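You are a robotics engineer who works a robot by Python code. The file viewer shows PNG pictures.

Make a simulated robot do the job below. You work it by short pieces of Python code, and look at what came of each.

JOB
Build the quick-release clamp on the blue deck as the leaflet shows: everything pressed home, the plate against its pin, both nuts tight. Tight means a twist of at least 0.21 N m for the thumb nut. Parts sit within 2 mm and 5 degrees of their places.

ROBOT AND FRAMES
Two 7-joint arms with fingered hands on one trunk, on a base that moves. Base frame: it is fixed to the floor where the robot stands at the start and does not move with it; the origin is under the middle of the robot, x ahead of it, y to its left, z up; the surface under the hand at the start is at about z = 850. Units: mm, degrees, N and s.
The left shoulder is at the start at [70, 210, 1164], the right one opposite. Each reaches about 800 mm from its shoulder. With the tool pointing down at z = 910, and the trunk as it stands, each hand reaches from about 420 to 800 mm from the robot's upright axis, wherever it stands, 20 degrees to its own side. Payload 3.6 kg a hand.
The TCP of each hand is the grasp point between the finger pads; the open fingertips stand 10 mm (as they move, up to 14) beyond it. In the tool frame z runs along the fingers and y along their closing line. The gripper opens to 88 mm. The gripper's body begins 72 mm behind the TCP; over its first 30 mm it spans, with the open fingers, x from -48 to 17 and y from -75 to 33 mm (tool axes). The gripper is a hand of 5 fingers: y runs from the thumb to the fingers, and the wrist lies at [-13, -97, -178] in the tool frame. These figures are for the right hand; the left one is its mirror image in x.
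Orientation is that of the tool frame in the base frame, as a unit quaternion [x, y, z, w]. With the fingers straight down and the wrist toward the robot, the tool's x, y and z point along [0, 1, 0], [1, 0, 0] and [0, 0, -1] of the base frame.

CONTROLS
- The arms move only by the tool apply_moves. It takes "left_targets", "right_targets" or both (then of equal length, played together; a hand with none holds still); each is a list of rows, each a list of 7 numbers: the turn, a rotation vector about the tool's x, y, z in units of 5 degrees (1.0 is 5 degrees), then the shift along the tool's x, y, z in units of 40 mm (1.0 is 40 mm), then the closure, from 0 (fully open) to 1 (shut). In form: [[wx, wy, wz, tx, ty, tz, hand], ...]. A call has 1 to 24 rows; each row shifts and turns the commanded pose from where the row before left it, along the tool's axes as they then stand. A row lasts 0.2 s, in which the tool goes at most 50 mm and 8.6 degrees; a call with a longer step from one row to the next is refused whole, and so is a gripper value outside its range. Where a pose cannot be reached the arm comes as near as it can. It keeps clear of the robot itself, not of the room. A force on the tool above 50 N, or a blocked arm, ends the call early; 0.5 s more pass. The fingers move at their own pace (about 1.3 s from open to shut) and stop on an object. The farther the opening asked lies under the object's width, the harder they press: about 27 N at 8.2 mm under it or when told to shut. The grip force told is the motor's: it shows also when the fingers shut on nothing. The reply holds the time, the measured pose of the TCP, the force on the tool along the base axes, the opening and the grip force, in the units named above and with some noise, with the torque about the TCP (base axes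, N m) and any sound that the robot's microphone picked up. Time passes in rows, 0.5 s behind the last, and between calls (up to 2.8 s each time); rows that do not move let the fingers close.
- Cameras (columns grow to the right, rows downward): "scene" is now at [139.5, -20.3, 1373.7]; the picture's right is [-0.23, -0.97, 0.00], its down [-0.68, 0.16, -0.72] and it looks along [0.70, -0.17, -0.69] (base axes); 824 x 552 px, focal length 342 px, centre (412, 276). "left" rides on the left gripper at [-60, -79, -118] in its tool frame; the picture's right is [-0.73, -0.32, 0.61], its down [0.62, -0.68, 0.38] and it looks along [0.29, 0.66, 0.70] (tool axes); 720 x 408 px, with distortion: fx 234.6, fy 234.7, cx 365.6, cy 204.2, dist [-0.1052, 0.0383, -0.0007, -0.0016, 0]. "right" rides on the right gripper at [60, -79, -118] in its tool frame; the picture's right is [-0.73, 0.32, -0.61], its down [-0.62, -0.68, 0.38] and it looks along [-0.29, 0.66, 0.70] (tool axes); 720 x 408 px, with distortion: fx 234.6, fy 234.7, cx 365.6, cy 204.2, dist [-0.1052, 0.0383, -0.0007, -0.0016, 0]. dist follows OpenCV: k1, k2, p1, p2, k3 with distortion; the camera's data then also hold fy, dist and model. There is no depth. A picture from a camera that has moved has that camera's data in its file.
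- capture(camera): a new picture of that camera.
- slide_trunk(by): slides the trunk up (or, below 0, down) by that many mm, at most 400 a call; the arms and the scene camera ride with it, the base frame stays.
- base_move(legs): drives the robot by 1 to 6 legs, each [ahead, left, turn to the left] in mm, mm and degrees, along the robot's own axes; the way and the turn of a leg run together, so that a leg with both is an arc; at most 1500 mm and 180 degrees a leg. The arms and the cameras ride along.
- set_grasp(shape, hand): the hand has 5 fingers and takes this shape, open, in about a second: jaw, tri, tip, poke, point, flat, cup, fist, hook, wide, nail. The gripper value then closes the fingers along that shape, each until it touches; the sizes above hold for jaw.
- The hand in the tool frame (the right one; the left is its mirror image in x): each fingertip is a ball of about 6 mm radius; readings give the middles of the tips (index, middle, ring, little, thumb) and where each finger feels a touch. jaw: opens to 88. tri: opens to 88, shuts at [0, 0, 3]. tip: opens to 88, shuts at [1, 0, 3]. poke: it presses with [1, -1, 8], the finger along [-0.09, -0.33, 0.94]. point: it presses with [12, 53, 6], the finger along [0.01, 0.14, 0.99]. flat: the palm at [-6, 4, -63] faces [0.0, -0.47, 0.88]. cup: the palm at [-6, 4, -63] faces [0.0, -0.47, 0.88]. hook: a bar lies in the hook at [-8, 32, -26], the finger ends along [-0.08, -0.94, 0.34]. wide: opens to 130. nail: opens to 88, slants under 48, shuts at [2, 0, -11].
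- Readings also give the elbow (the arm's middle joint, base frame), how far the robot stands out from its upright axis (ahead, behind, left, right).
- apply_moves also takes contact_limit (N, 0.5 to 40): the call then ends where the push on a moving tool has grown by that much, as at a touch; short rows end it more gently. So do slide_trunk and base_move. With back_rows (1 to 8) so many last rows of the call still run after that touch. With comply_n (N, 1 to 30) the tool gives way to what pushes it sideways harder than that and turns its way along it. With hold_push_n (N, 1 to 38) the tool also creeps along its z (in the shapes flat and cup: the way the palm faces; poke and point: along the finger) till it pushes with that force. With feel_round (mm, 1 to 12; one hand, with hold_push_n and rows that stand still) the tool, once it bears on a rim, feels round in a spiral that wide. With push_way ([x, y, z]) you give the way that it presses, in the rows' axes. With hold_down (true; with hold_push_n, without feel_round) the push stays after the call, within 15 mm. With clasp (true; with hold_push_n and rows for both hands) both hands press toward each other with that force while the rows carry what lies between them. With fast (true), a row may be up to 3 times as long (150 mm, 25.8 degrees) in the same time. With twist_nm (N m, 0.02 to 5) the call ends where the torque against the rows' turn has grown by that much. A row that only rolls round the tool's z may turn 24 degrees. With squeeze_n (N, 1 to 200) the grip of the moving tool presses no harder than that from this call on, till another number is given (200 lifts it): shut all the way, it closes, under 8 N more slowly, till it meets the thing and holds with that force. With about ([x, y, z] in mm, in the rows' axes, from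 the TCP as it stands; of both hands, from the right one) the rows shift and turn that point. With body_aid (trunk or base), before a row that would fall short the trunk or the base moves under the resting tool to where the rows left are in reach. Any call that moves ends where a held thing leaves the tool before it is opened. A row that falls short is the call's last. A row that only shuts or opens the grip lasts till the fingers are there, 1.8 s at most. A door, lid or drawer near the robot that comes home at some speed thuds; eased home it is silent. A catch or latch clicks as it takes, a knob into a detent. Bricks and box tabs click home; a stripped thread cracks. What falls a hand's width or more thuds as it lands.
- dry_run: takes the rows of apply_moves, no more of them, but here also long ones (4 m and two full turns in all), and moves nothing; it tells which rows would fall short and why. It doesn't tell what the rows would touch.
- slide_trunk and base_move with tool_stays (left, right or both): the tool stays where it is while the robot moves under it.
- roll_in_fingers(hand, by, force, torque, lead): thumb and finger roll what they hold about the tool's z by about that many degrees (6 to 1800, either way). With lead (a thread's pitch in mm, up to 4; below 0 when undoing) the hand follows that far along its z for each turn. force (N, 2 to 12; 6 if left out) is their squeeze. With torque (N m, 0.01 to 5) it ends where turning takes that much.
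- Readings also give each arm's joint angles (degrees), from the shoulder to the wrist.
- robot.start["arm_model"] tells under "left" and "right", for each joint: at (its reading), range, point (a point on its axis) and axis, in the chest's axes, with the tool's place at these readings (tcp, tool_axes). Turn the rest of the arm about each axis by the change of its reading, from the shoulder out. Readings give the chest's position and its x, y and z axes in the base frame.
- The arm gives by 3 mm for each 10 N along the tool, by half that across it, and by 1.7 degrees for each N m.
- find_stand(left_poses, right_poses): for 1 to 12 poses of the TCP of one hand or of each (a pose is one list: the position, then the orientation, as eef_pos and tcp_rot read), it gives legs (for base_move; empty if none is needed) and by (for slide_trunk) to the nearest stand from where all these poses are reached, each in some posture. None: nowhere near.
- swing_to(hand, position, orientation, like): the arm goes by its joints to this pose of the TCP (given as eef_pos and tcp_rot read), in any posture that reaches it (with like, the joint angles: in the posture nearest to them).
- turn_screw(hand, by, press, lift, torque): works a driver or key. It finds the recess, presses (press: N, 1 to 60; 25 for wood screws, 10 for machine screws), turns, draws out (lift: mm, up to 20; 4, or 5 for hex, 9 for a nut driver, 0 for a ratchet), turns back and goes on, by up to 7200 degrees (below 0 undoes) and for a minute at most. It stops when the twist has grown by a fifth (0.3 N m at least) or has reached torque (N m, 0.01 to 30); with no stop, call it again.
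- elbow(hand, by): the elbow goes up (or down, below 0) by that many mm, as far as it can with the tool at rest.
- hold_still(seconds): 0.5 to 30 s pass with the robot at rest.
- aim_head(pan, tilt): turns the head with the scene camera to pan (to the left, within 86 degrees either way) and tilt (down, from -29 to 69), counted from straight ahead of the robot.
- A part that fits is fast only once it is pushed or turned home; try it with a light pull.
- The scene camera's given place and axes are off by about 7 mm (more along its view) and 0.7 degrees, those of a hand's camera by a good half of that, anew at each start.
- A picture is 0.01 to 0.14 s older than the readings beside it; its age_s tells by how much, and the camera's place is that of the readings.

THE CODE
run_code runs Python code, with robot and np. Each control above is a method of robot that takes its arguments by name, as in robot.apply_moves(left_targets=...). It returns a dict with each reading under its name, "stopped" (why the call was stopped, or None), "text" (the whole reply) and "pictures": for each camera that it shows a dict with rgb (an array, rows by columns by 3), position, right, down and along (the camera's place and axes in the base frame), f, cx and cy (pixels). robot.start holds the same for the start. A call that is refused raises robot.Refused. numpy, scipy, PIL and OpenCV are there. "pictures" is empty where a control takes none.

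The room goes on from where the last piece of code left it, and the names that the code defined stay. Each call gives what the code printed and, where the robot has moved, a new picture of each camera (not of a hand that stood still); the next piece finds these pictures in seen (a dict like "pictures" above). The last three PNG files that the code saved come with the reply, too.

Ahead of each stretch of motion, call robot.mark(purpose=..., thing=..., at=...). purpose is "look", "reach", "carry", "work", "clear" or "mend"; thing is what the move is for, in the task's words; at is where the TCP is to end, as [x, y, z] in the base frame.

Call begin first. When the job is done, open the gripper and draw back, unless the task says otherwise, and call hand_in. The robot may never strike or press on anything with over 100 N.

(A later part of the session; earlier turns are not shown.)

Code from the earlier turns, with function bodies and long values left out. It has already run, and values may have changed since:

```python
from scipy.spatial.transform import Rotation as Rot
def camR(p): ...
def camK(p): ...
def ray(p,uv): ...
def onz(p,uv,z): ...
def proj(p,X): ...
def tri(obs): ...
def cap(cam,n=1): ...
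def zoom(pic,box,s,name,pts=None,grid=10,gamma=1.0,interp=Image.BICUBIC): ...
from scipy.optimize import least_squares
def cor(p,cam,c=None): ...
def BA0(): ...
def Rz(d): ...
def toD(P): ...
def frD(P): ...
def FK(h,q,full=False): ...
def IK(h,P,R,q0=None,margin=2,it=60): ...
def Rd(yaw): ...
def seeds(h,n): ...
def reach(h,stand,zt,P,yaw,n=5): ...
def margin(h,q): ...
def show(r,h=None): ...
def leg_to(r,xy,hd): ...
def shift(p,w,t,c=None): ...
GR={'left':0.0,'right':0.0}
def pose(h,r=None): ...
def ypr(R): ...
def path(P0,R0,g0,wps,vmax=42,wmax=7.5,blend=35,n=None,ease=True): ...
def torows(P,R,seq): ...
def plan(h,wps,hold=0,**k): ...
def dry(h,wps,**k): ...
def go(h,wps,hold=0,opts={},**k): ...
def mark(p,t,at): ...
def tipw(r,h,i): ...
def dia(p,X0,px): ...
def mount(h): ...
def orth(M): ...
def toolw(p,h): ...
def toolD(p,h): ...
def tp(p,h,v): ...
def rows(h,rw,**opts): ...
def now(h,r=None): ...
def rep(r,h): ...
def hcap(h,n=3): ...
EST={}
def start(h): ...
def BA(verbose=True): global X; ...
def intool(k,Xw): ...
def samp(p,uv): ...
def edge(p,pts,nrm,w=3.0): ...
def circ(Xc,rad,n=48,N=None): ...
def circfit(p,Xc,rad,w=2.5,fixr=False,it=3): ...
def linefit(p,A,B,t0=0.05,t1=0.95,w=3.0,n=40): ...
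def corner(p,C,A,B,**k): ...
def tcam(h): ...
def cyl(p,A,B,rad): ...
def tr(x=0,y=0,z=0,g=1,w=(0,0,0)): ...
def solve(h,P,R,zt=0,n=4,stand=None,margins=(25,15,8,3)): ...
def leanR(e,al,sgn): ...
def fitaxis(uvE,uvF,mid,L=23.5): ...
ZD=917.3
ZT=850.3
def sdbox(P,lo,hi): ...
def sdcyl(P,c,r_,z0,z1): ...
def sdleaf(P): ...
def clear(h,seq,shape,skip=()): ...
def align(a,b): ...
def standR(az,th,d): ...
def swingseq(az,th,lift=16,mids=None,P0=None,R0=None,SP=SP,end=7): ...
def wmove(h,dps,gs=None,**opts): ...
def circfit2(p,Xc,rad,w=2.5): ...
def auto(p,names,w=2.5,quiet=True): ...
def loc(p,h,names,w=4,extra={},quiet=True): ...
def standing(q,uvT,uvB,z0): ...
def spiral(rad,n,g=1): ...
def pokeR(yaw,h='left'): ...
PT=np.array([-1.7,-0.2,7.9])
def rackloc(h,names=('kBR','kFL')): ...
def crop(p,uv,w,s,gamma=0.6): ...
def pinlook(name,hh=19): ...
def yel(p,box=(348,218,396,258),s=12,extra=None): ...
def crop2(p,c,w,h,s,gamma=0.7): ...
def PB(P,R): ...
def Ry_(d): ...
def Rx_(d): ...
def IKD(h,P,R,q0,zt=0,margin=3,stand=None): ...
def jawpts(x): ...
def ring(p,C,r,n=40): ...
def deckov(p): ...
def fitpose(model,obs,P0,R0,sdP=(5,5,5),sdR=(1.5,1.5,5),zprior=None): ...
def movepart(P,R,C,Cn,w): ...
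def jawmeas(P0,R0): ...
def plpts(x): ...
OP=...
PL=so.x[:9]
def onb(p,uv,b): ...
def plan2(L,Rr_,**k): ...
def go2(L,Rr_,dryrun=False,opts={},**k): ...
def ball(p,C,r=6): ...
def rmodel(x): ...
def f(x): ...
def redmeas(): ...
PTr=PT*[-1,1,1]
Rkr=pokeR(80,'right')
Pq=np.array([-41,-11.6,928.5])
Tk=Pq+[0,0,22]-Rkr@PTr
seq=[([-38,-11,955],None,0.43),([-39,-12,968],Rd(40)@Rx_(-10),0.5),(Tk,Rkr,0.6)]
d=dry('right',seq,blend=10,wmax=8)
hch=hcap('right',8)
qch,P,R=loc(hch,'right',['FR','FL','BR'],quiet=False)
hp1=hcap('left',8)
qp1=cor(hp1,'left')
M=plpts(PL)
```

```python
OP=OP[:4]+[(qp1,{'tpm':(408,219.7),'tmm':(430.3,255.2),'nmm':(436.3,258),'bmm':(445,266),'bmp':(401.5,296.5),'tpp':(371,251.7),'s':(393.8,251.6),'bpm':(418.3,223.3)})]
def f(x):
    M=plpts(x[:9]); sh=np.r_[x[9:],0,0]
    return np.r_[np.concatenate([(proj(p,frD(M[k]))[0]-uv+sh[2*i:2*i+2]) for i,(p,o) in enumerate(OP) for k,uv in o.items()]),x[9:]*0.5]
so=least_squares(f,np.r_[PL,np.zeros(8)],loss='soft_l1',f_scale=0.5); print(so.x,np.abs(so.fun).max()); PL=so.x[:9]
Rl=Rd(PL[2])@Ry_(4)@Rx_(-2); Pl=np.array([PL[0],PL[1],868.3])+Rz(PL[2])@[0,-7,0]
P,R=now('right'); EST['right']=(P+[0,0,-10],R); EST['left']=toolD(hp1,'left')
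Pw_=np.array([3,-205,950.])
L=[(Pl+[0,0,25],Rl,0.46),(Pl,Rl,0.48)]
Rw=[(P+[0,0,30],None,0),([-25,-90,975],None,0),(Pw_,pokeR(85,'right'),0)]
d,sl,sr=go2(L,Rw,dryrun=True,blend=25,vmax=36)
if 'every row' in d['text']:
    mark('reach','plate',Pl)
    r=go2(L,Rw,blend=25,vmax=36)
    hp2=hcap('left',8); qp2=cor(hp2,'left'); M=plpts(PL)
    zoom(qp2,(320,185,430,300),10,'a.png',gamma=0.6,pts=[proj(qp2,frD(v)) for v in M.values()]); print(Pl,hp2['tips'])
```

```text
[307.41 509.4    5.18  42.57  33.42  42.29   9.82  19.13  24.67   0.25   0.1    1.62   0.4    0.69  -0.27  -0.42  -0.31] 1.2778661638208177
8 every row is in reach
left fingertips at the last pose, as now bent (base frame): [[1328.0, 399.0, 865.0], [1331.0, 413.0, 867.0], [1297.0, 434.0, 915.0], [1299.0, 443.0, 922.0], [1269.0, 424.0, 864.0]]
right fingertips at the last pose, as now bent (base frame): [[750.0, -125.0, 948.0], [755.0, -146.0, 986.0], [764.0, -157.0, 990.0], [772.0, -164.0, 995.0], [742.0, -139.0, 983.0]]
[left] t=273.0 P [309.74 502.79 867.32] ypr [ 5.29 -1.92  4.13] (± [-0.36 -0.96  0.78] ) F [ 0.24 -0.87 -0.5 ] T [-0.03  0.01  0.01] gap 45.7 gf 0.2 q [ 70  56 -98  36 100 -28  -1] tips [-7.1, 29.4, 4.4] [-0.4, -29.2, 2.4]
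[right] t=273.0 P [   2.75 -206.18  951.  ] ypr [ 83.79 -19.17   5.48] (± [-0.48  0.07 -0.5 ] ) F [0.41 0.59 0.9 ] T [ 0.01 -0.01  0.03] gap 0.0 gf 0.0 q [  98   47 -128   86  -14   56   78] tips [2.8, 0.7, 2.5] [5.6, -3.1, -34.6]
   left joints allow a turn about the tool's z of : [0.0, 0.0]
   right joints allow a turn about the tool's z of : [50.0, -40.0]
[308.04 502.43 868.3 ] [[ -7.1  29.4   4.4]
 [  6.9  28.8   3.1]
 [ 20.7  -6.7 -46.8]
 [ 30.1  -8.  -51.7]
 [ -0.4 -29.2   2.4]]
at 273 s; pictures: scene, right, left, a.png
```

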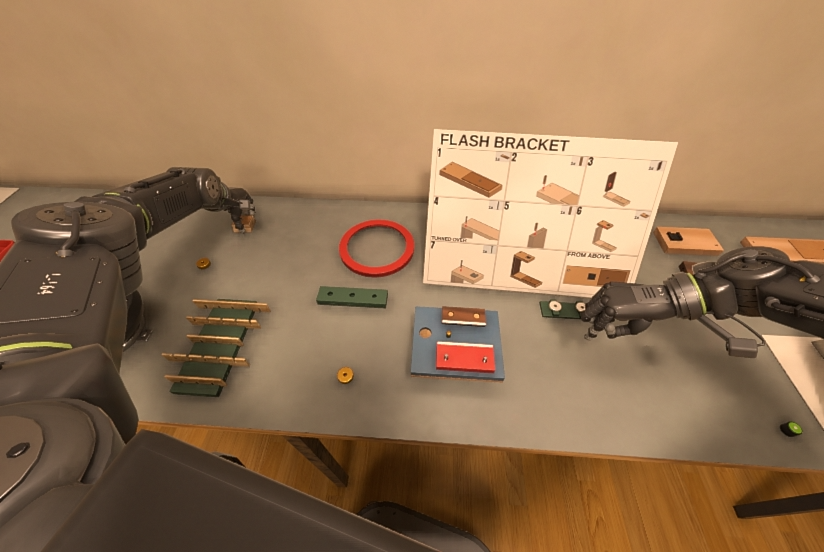

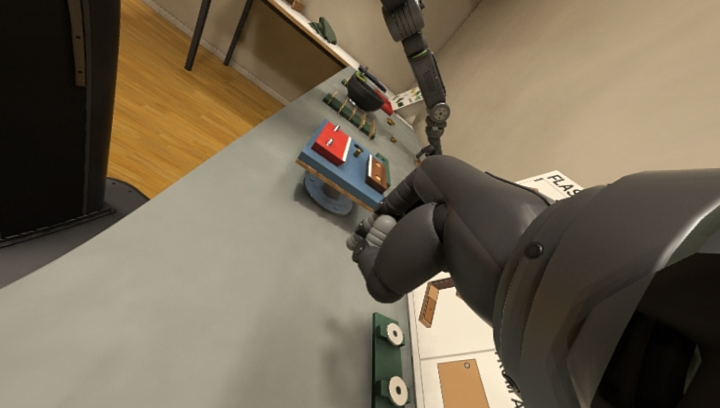

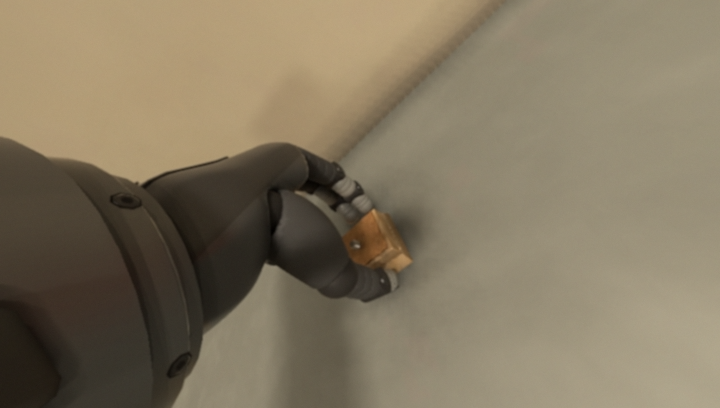

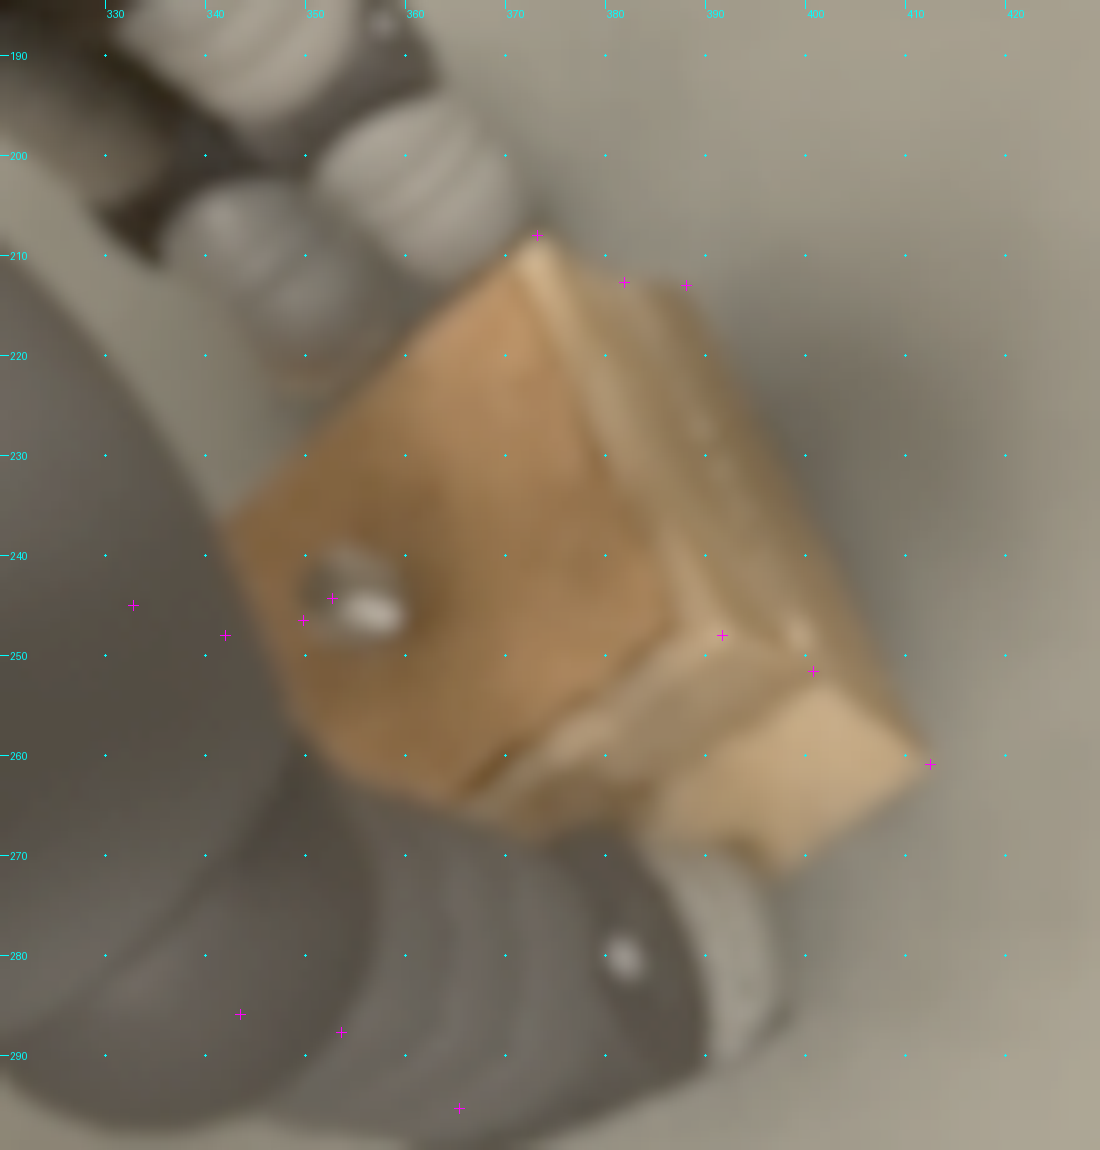

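```python
P,R=toolD(hp2,'left'); print(P)
d=R.T@(Pl-P)
r=rows('left',[tr(*d,g=0.54),tr(g=1)],squeeze_n=6); print(r['left_fingertips'])
hp3=hcap('left',8); qp3=cor(hp3,'left'); M=plpts(PL)
zoom(qp3,(320,185,430,300),10,'a.png',gamma=0.6,pts=[proj(qp3,frD(v)) for v in M.values()])
```

```text
[309.74 502.79 867.32]
[left] t=274.7 P [307.23 502.15 867.31] ypr [ 5.26 -1.93  4.16] (± [-0.54 -0.32  0.49] ) F [ 0.24  0.2  -0.2 ] T [0.02 0.01 0.  ] gap 27.7 gf 5.6 q [ 71  57 -99  38  98 -27   1] tips [-6.5, 19.1, 3.6] [-0.5, -22.8, 2.8]
   left_touch : [[-7.1, 15.1, 3.7], [6.8, 15.9, 3.0], None, None, [0.1, -18.4, 3.8]]
   left joints allow a turn about the tool's z of : [0.0, 0.0]
[[-6.5, 19.1, 3.6], [6.8, 20.3, 2.4], [20.9, -5.5, -50.2], [29.9, -7.1, -55.7], [-0.5, -22.8, 2.8]]
at 275 s; pictures: scene, left, a.png
```

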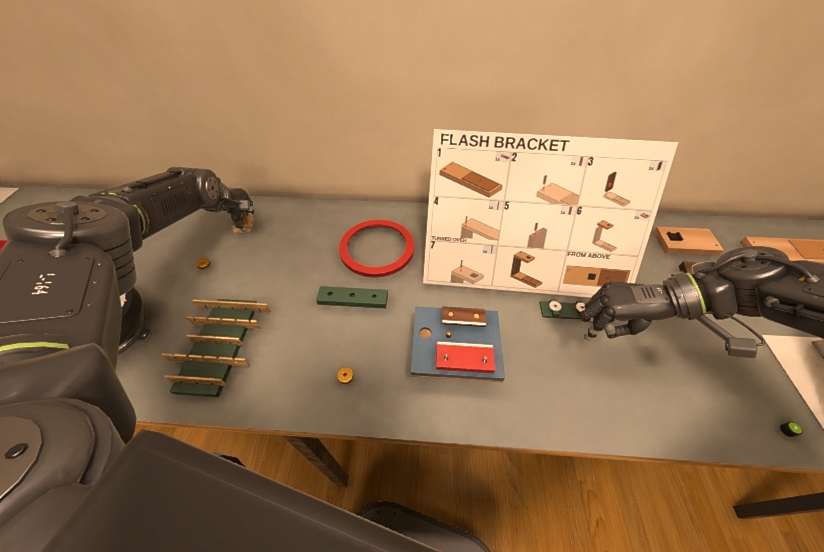

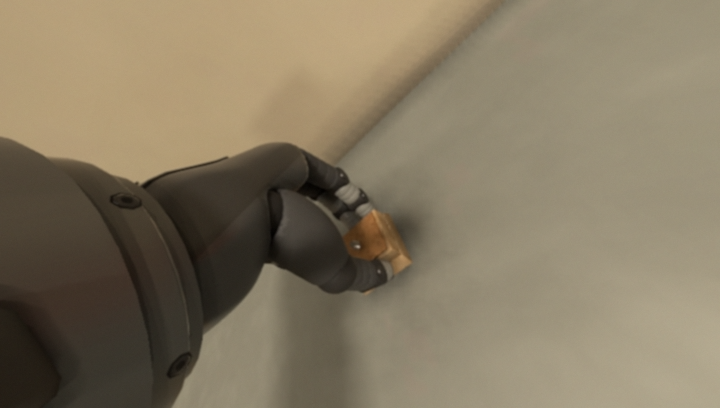

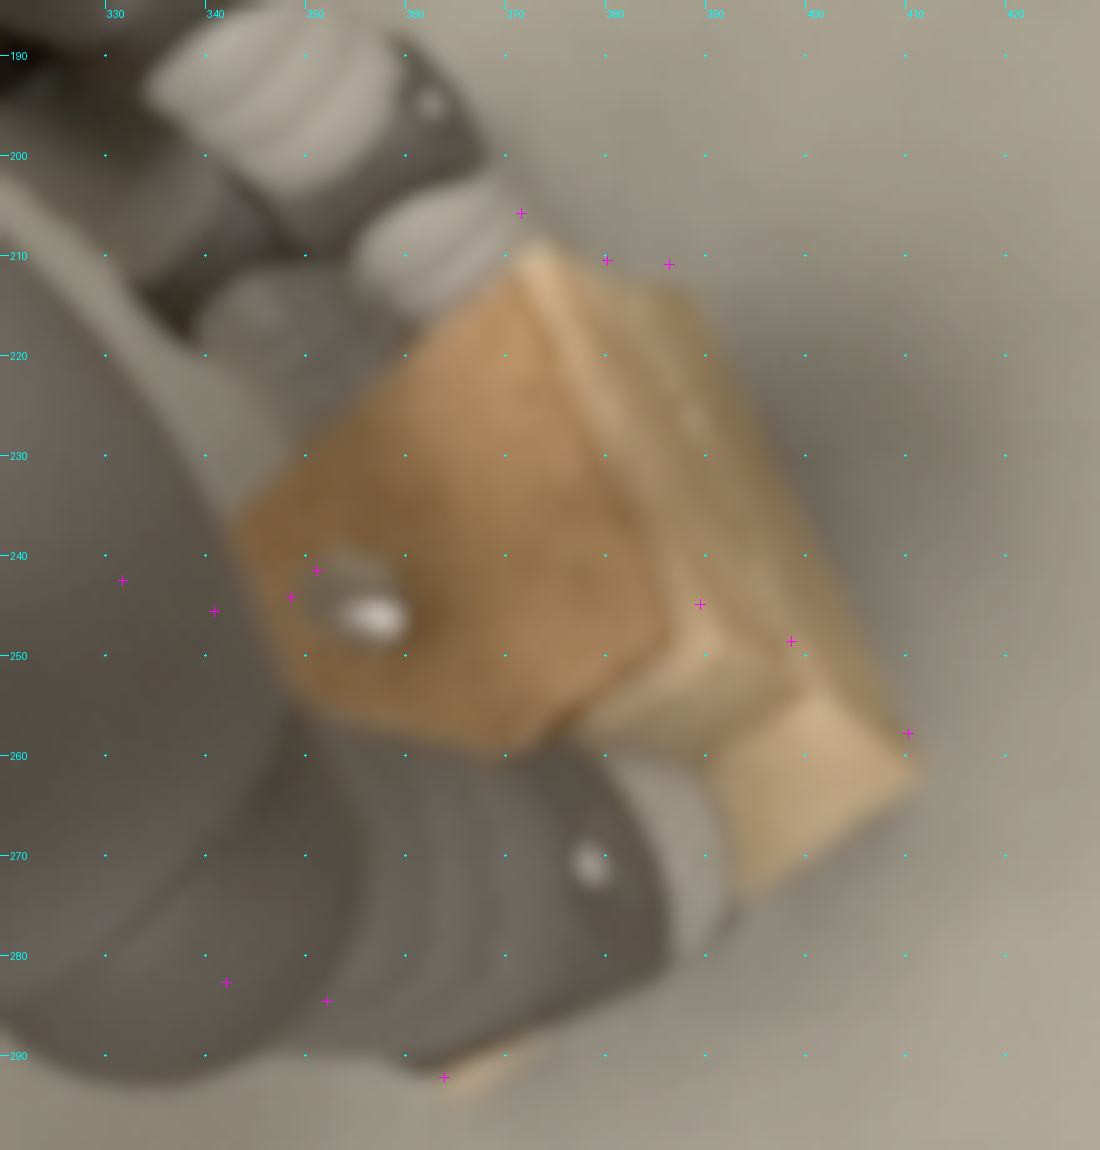

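```python
PM={k:v-np.array([0,0,ZT]) for k,v in plpts(np.r_[0,0,0,PL[3:]]).items()}
op3={'tpm':(373.3,208.0),'tmm':(391,249.3),'nmm':(401,253),'bmm':(412.7,261.7),'bmp':(365.5,295.2),'bpm':(388,213.3),'s':(354,244.3)}
Pp3,Rp3=fitpose(PM,[(qp3,op3,0.4)],np.array([PL[0],PL[1],ZT]),Rz(PL[2]),sdP=(5,5,0.6),sdR=(0.1,0.1,3))
print(Pp3,np.degrees(Rot.from_matrix(Rp3).as_rotvec()))
P3,R3=toolD(hp3,'left'); PinH=(R3.T@(Pp3-P3),R3.T@Rp3); print(PinH[0])
def handfor(C,Rc,inh): R=Rc@inh[1].T; return np.array(C,float)-R@inh[0],R
Pe,Re=handfor([4.2,-86,ZD+5],Rz(0.45),PinH); print(Pe,ypr(Re))
seq=[(P3+[-3,-3,35],None,1),([150,250,980],Re,1),([10,0,985],Re,1),(Pe+[0,0,40],Re,1),(Pe,Re,1)]
rw,sq=plan('left',seq,blend=45,vmax=44); clear('left',sq,'tri')
print(np.round([s_[0] for s_ in sq[-9:]]))
d=dry('left',seq,blend=45,vmax=44)
if 'every row' in d['text']:
    mark('carry','plate',Pe)
    r=go('left',seq,blend=45,vmax=44); print(toD(r['left_elbow']))
    hp4=hcap('left',8); hq4=hcap('right',8); sp4=cap('scene',8)
```

```text
fit res [ 0.9  1.   1.7 -0.9 -0.4 -1.3 -0.6  0.1 -0.8  0.4  1.4 -0.1 -3.   0.8] sd [0.3  0.29 0.46 0.1  0.1  0.35]
[304.8  508.86 850.13] [-0.02 -0.02  4.5 ]
[ 5.65 -2.39 17.56]
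[  6.15 -92.87 939.47] [ 1.22 -1.95  4.16]
clearance {'deck': (17.1, 18, (7, 10, 3))}
[[ 98. 158. 982.]
 [ 78. 121. 983.]
 [ 57.  84. 983.]
 [ 37.  47. 984.]
 [ 19.  10. 984.]
 [  9. -30. 983.]
 [  7. -72. 981.]
 [  6. -93. 958.]
 [  6. -93. 939.]]
19 rows
every row is in reach
left fingertips at the last pose, as now bent (base frame): [[811.0, -35.0, 939.0], [816.0, -23.0, 941.0], [794.0, -3.0, 994.0], [796.0, 5.0, 1000.0], [774.0, -14.0, 939.0]]
[left] t=279.9 P [  4.02 -91.13 941.8 ] ypr [ 0.91 -1.89  4.24] (± [ 0.1   0.01 -0.4 ] ) F [ 0.17 -0.69 -0.9 ] T [-0.04  0.01  0.03] gap 27.0 gf 5.8 q [ 104   -2 -123  108   63  -81  131] tips [-9.1, 19.3, 4.6] [-0.5, -22.8, 2.8]
   left_touch : [[-7.0, 15.1, 4.7], [7.1, 16.7, 2.7], None, None, [-1.0, -17.2, 3.3]]
   left joints allow a turn about the tool's z of : [80.0, -40.0]
[ -13.76  132.98 1288.3 ]
at 280 s; pictures: scene, left
```

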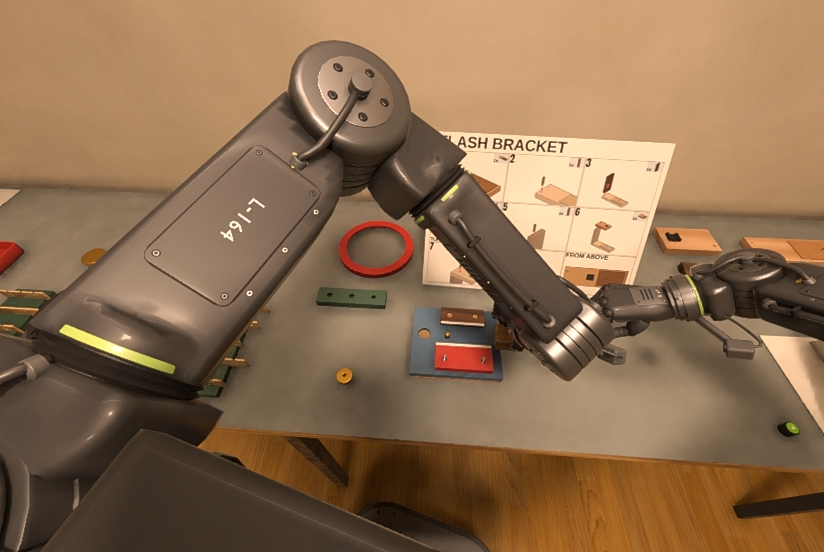

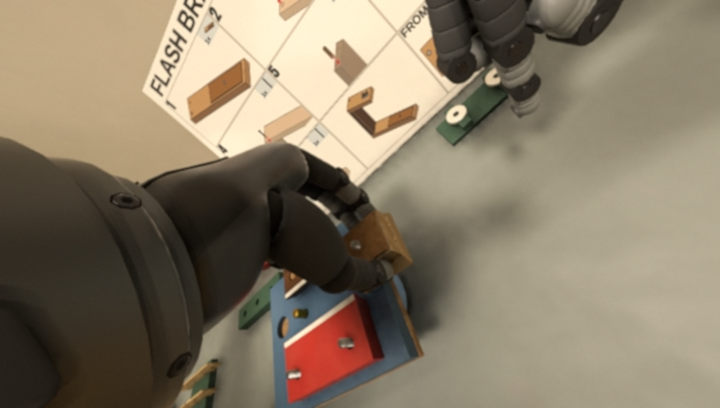

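```python
qp4,P4,R4=loc(hp4,'left',['FR','pk','w1'],quiet=False); print(P4,ypr(R4))
qq4=loc(hq4,'right',['FR','FL','BR','w1','w2'],quiet=False)[0]
qs4=loc(sp4,'scene',['pk','FL'],quiet=False)[0]
def plov(p,C,Rc):
    E=[('tmm','tmp'),('tpm','tpp'),('tmm','tpm'),('tmp','tpp'),('tmm','nmm'),('nmm','bmm'),('tpm','npm'),('npm','bpm'),('bmm','bpm'),('bmm','bmp'),('tmp','nmp'),('nmp','bmp'),('nmm','nmp')]
    return [proj(p,[frD(C+Rc@PM[a]),frD(C+Rc@PM[b])]) for a,b in E]
CH={'rb':[-18.3,-56.6,ZD],'rt':[-13.7,-56.3,ZD+11.2],'bb':[25.6,-46.6,ZD],'bt':[20.7,-46.7,ZD+12]}
def chov(p): return [proj(p,[frD(np.array(v)),frD(np.array(v)+[-0.55,70,0])]) for v in CH.values()]+[proj(p,[frD(np.array(CH[a])),frD(np.array(CH[b]))]) for a,b in (('rb','rt'),('bb','bt'))]
C4,Rc4=P4+R4@PinH[0],R4@PinH[1]; print(C4,np.degrees(Rot.from_matrix(Rc4).as_rotvec()))
zoom(qp4,(290,195,440,375),6,'a.png',gamma=0.6,pts=plov(qp4,C4,Rc4)+chov(qp4)+deckov(qp4))
zoom(qq4,(290,115,410,230),10,'b.png',gamma=0.6,pts=plov(qq4,C4,Rc4)+chov(qq4))
zoom(qs4,(465,300,545,385),12,'c.png',gamma=0.6,pts=plov(qs4,C4,Rc4)+chov(qs4))
```

```text
FR [ 0.1  -0.05]
pk [ 0.05 -1.34] r 9.69 e 0.11
w1 [-0.9  -0.07] r 11.31 e 0.11
loc ['FR', 'pk', 'w1'] shift [1.09 0.76 0.32] res 0.58
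[  5.09 -90.33 942.13] [ 0.92 -1.85  4.28]
FR [-0.23  0.05]
FL [0.32 0.1 ]
BR [0.35 0.4 ]
w1 [0.1  0.09] r 11.12 e 0.08
w2 [0.27 0.01] r 11.16 e 0.08
loc ['FR', 'FL', 'BR', 'w1', 'w2'] shift [-1.73  0.85 -0.13] res 0.20
pk [ 0.21 -0.39] r 10.18 e 0.05
FL [-0.26  2.07]
loc ['pk', 'FL'] shift [ 0.45 -0.1   0.05] res 1.07
[  3.14 -83.41 924.98] [0.12 0.1  0.15]
at 280 s; pictures: a.png, b.png, c.png
```

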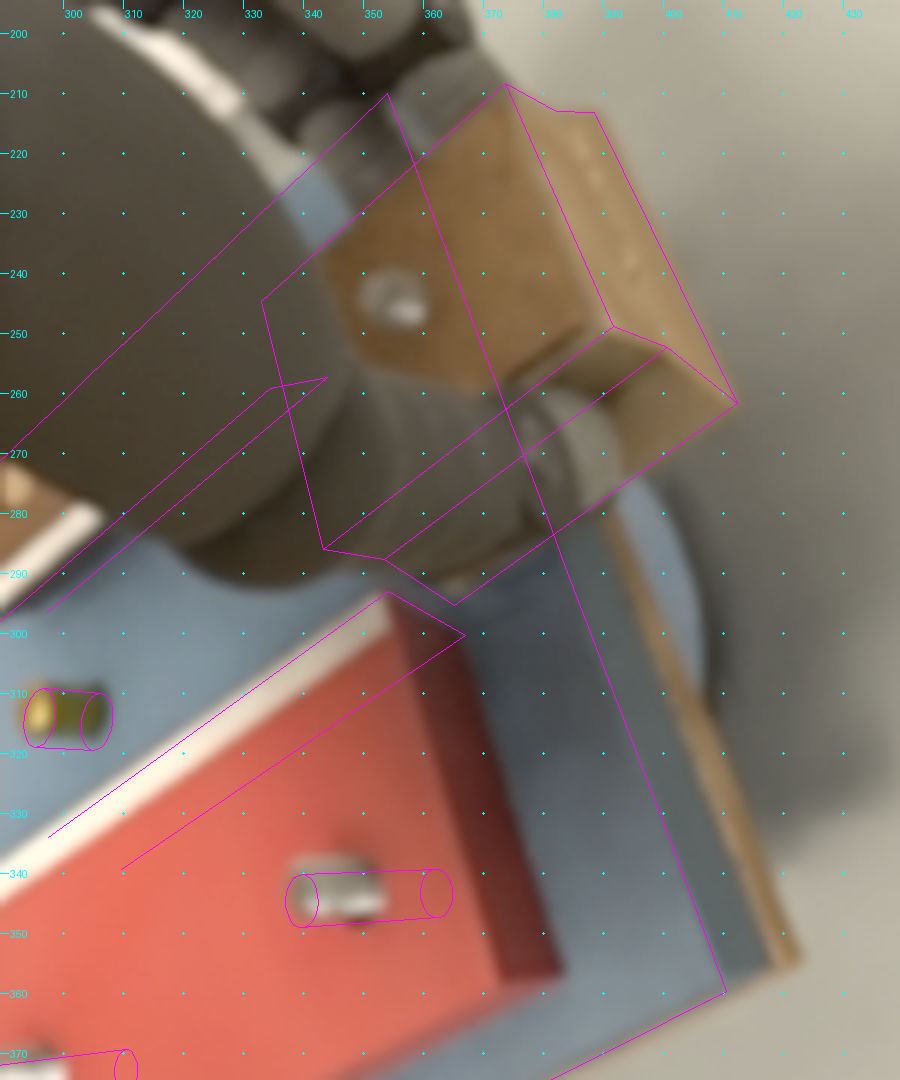

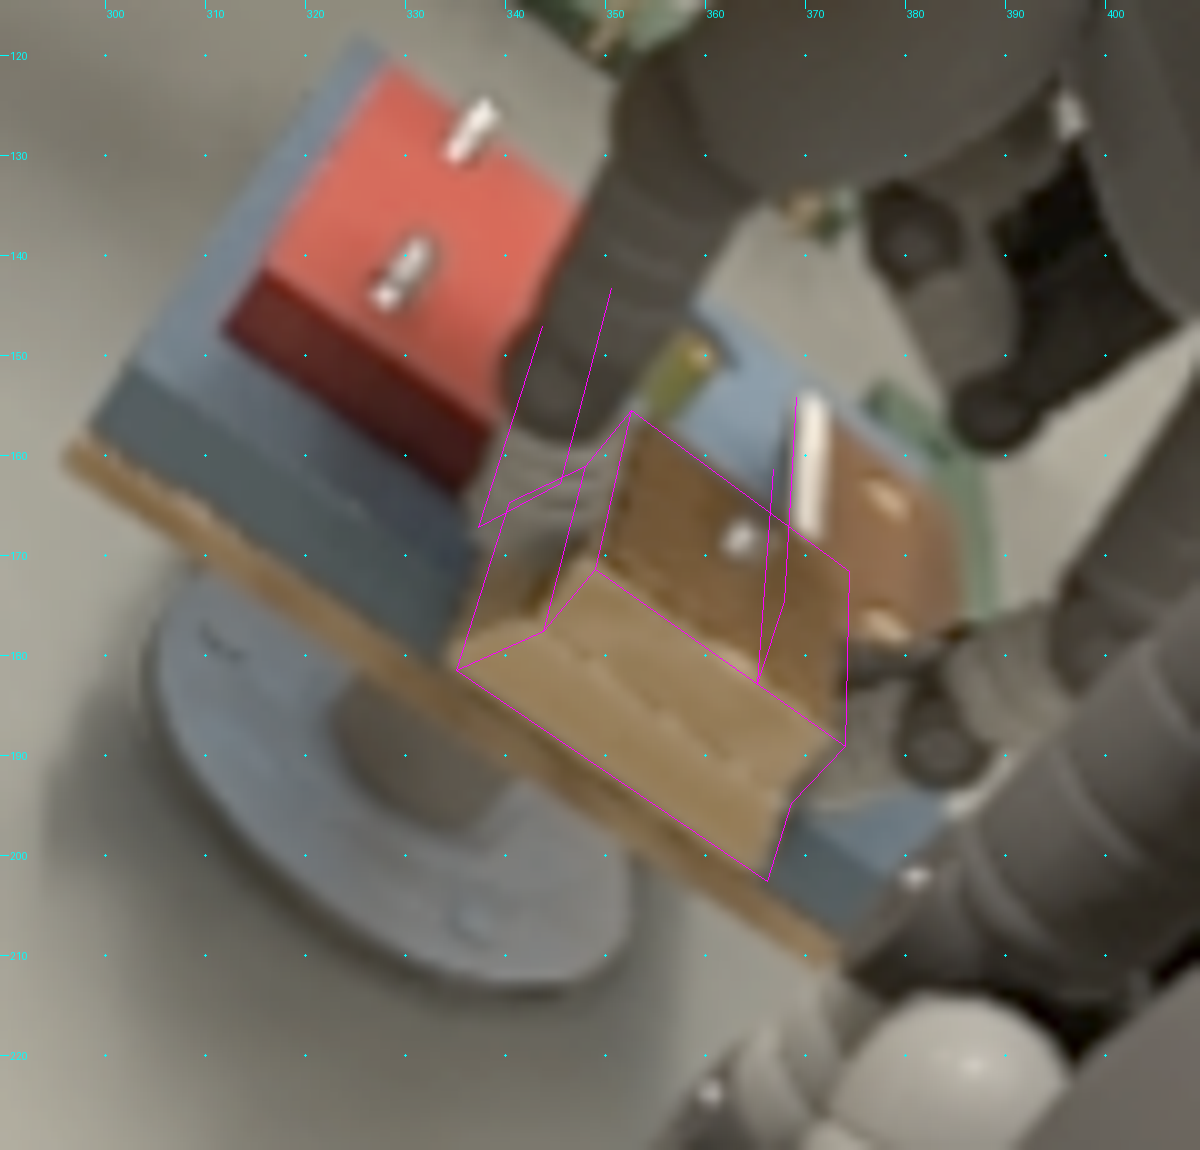

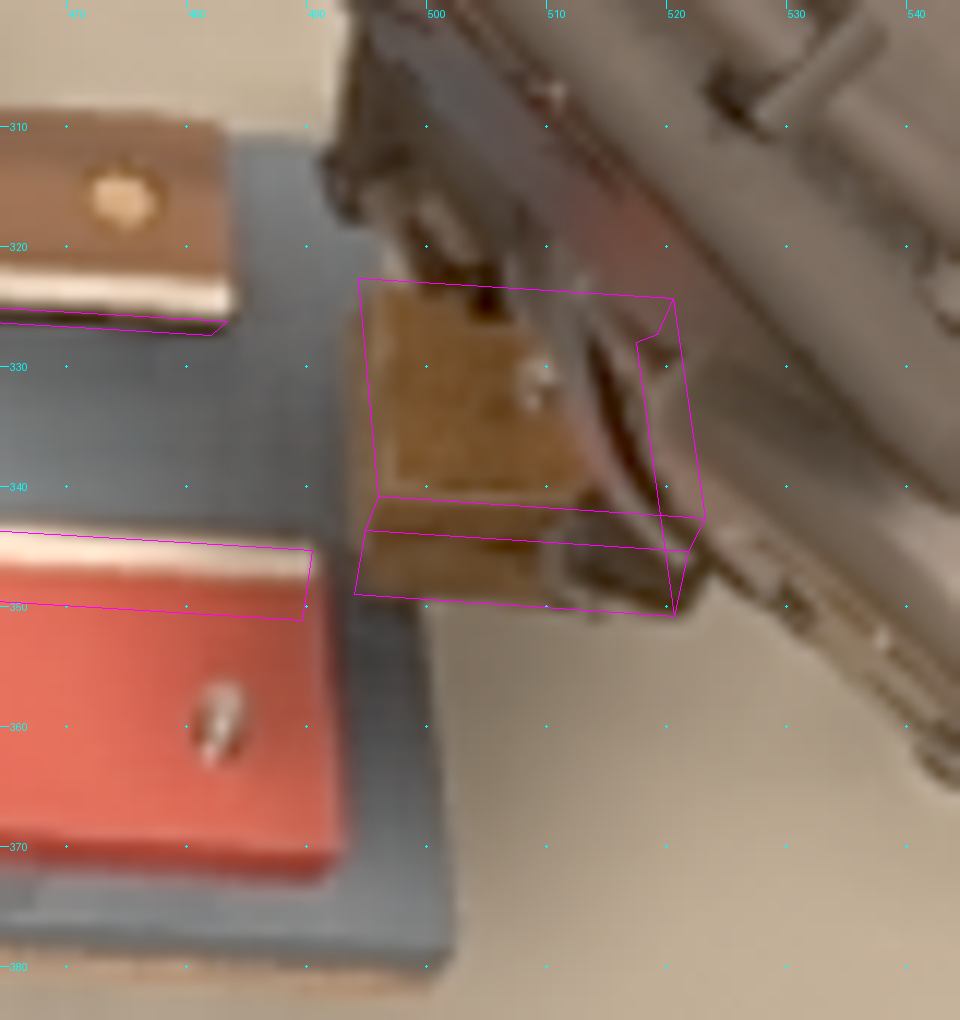

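```python
P4c=P4+[-0.75,0,0]; C4c=P4c+R4@PinH[0]
Pn,Rn=movepart(P4c,R4,C4c,[4.2,-81.5,ZD+1.2],[-0.1,-0.1,0.3]); EST['left']=(P4c,R4)
r=go('left',[(Pn,Rn,1)],vmax=6)
def platelook(fit=None):
    hp=hcap('left',8); hq=hcap('right',8); sp=cap('scene',8)
    qp,P,R=loc(hp,'left',['FR','w1']); qq=loc(hq,'right',['FR','FL','BR','w1','w2'])[0]; qs=loc(sp,'scene',['pk','FR','BL'])[0]
    C,Rc=P+R@PinH[0],R@PinH[1]; print('hand',P,ypr(R),'plate',C,np.degrees(Rot.from_matrix(Rc).as_rotvec()))
    zoom(qp,(290,195,440,375),6,'a.png',gamma=0.6,pts=plov(qp,C,Rc)+chov(qp)+deckov(qp))
    zoom(qq,(300,125,400,215),12,'b.png',gamma=0.6,pts=plov(qq,C,Rc)+chov(qq))
    zoom(qs,(465,305,535,365),15,'c.png',gamma=0.6,pts=plov(qs,C,Rc)+chov(qs))
    return qp,qq,qs,P,R,C,Rc
qp5,qq5,qs5,P5p,R5p,C5,Rc5=platelook()
```

```text
[left] t=280.9 P [  5.54 -88.18 936.61] ypr [ 1.42 -1.87  3.85] (± [ 0.24 -0.65 -0.31] ) F [ 1.1  -0.31 -0.4 ] T [-0.01 -0.01  0.  ] gap 27.3 gf 6.0 q [ 104   -2 -123  107   62  -80  132] tips [-9.1, 19.3, 4.6] [-0.5, -22.8, 2.8]
   left_touch : [[-6.8, 15.1, 3.8], [7.4, 16.3, 3.5], None, None, [-0.3, -18.5, 2.8]]
   left joints allow a turn about the tool's z of : [80.0, -50.0]
loc ['FR', 'w1'] shift [ 1.75  0.68 -0.84] res 0.41
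loc ['FR', 'FL', 'BR', 'w1', 'w2'] shift [-1.51  1.13 -0.29] res 1.02
loc ['pk', 'FR', 'BL'] shift [0.62 0.08 0.02] res 0.81
hand [  7.31 -87.57 935.74] [ 1.36 -1.83  3.86] plate [  5.31 -80.79 918.54] [-0.3   0.11  0.58]
at 281 s; pictures: scene, left, a.png, b.png, c.png
```

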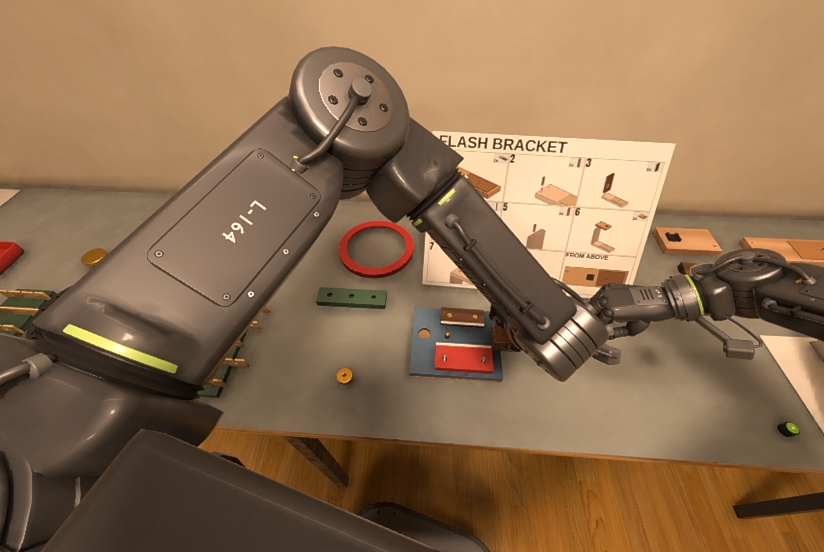

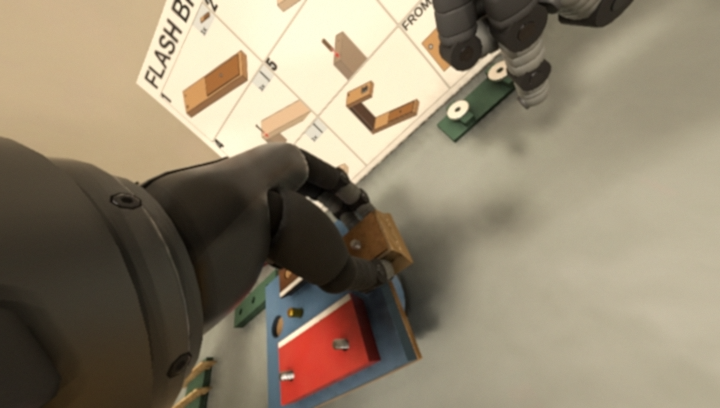

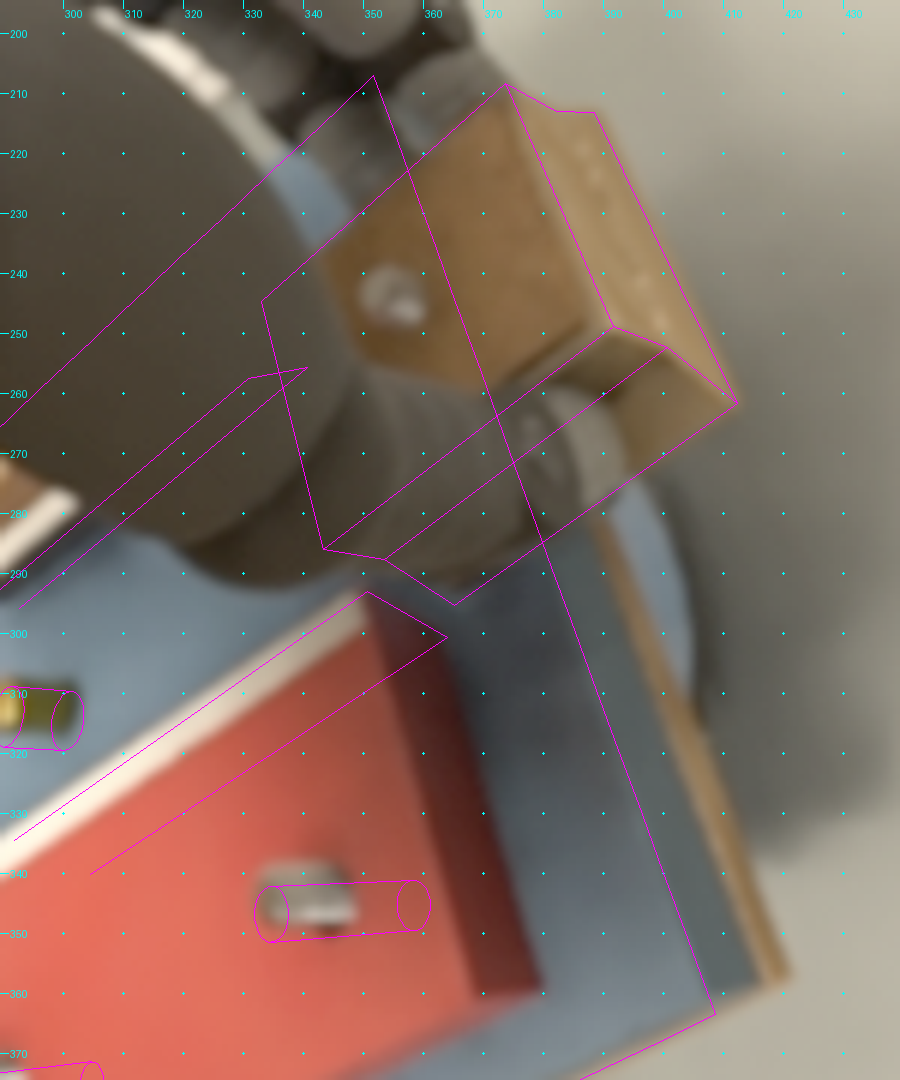

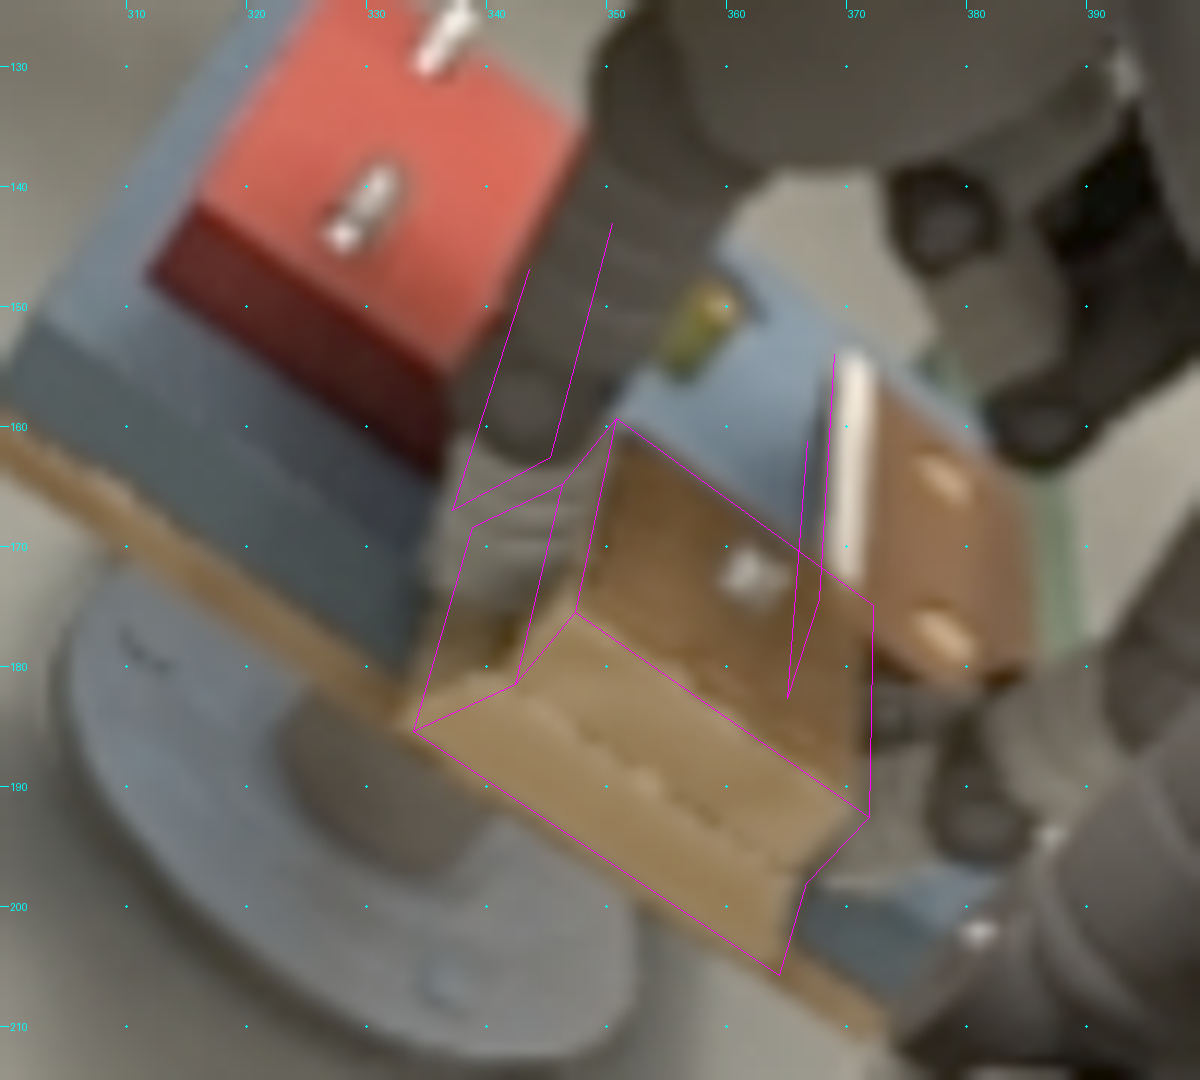

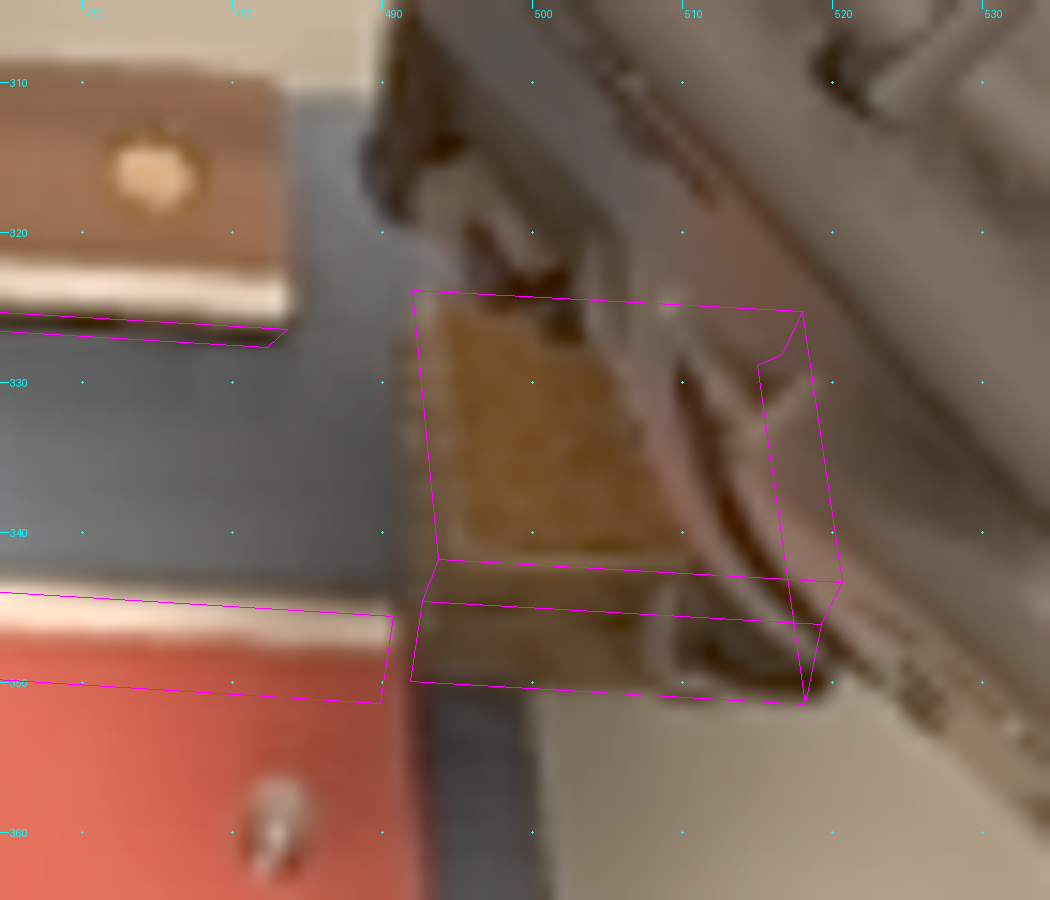

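```python
mark('carry','plate',[5,-65.5,935])
r=wmove('left',[[0,3,-0.3],[0,6,-0.5],[-0.4,9,-0.6],[-0.9,11.5,-0.6],[-0.9,15,-0.6],[-0.9,18.5,-0.6],[-0.9,21.8,-0.6]],contact_limit=2.5)
qp5,qq5,qs5,P5p,R5p,C5,Rc5=platelook()
```

```text
[left] t=282.8 P [  5.02 -72.09 935.37] ypr [ 1.5  -1.82  3.85] (± [-0.38  0.04  0.53] ) F [-0.04  0.63  2.3 ] T [ 0.    0.   -0.02] gap 27.7 gf 5.7 q [ 105   -1 -125  111   62  -79  134] tips [-9.1, 19.3, 4.6] [-0.7, -22.3, 1.9]
STOPPED: stopped in row 7 (left hand): the force on the tool changed by as much as was asked; the commanded pose now lies on the row's line, as far along as the tool got
   left_touch : [[-8.2, 15.1, 4.0], [6.7, 16.0, 3.3], None, None, [-1.2, -17.9, 2.9]]
   left joints allow a turn about the tool's z of : [90.0, -50.0]
loc ['FR', 'w1'] shift [ 1.57  0.6  -0.23] res 0.58
fail FL
loc ['FR', 'BR', 'w1', 'w2'] shift [-1.09  1.17 -1.07] res 0.18
loc ['pk', 'FR', 'BL'] shift [0.7  0.1  0.08] res 0.86
hand [  6.66 -71.61 935.13] [ 1.44 -1.78  3.86] plate [  4.64 -64.84 917.92] [-0.3   0.16  0.66]
at 283 s; pictures: scene, left, a.png, b.png, c.png
```

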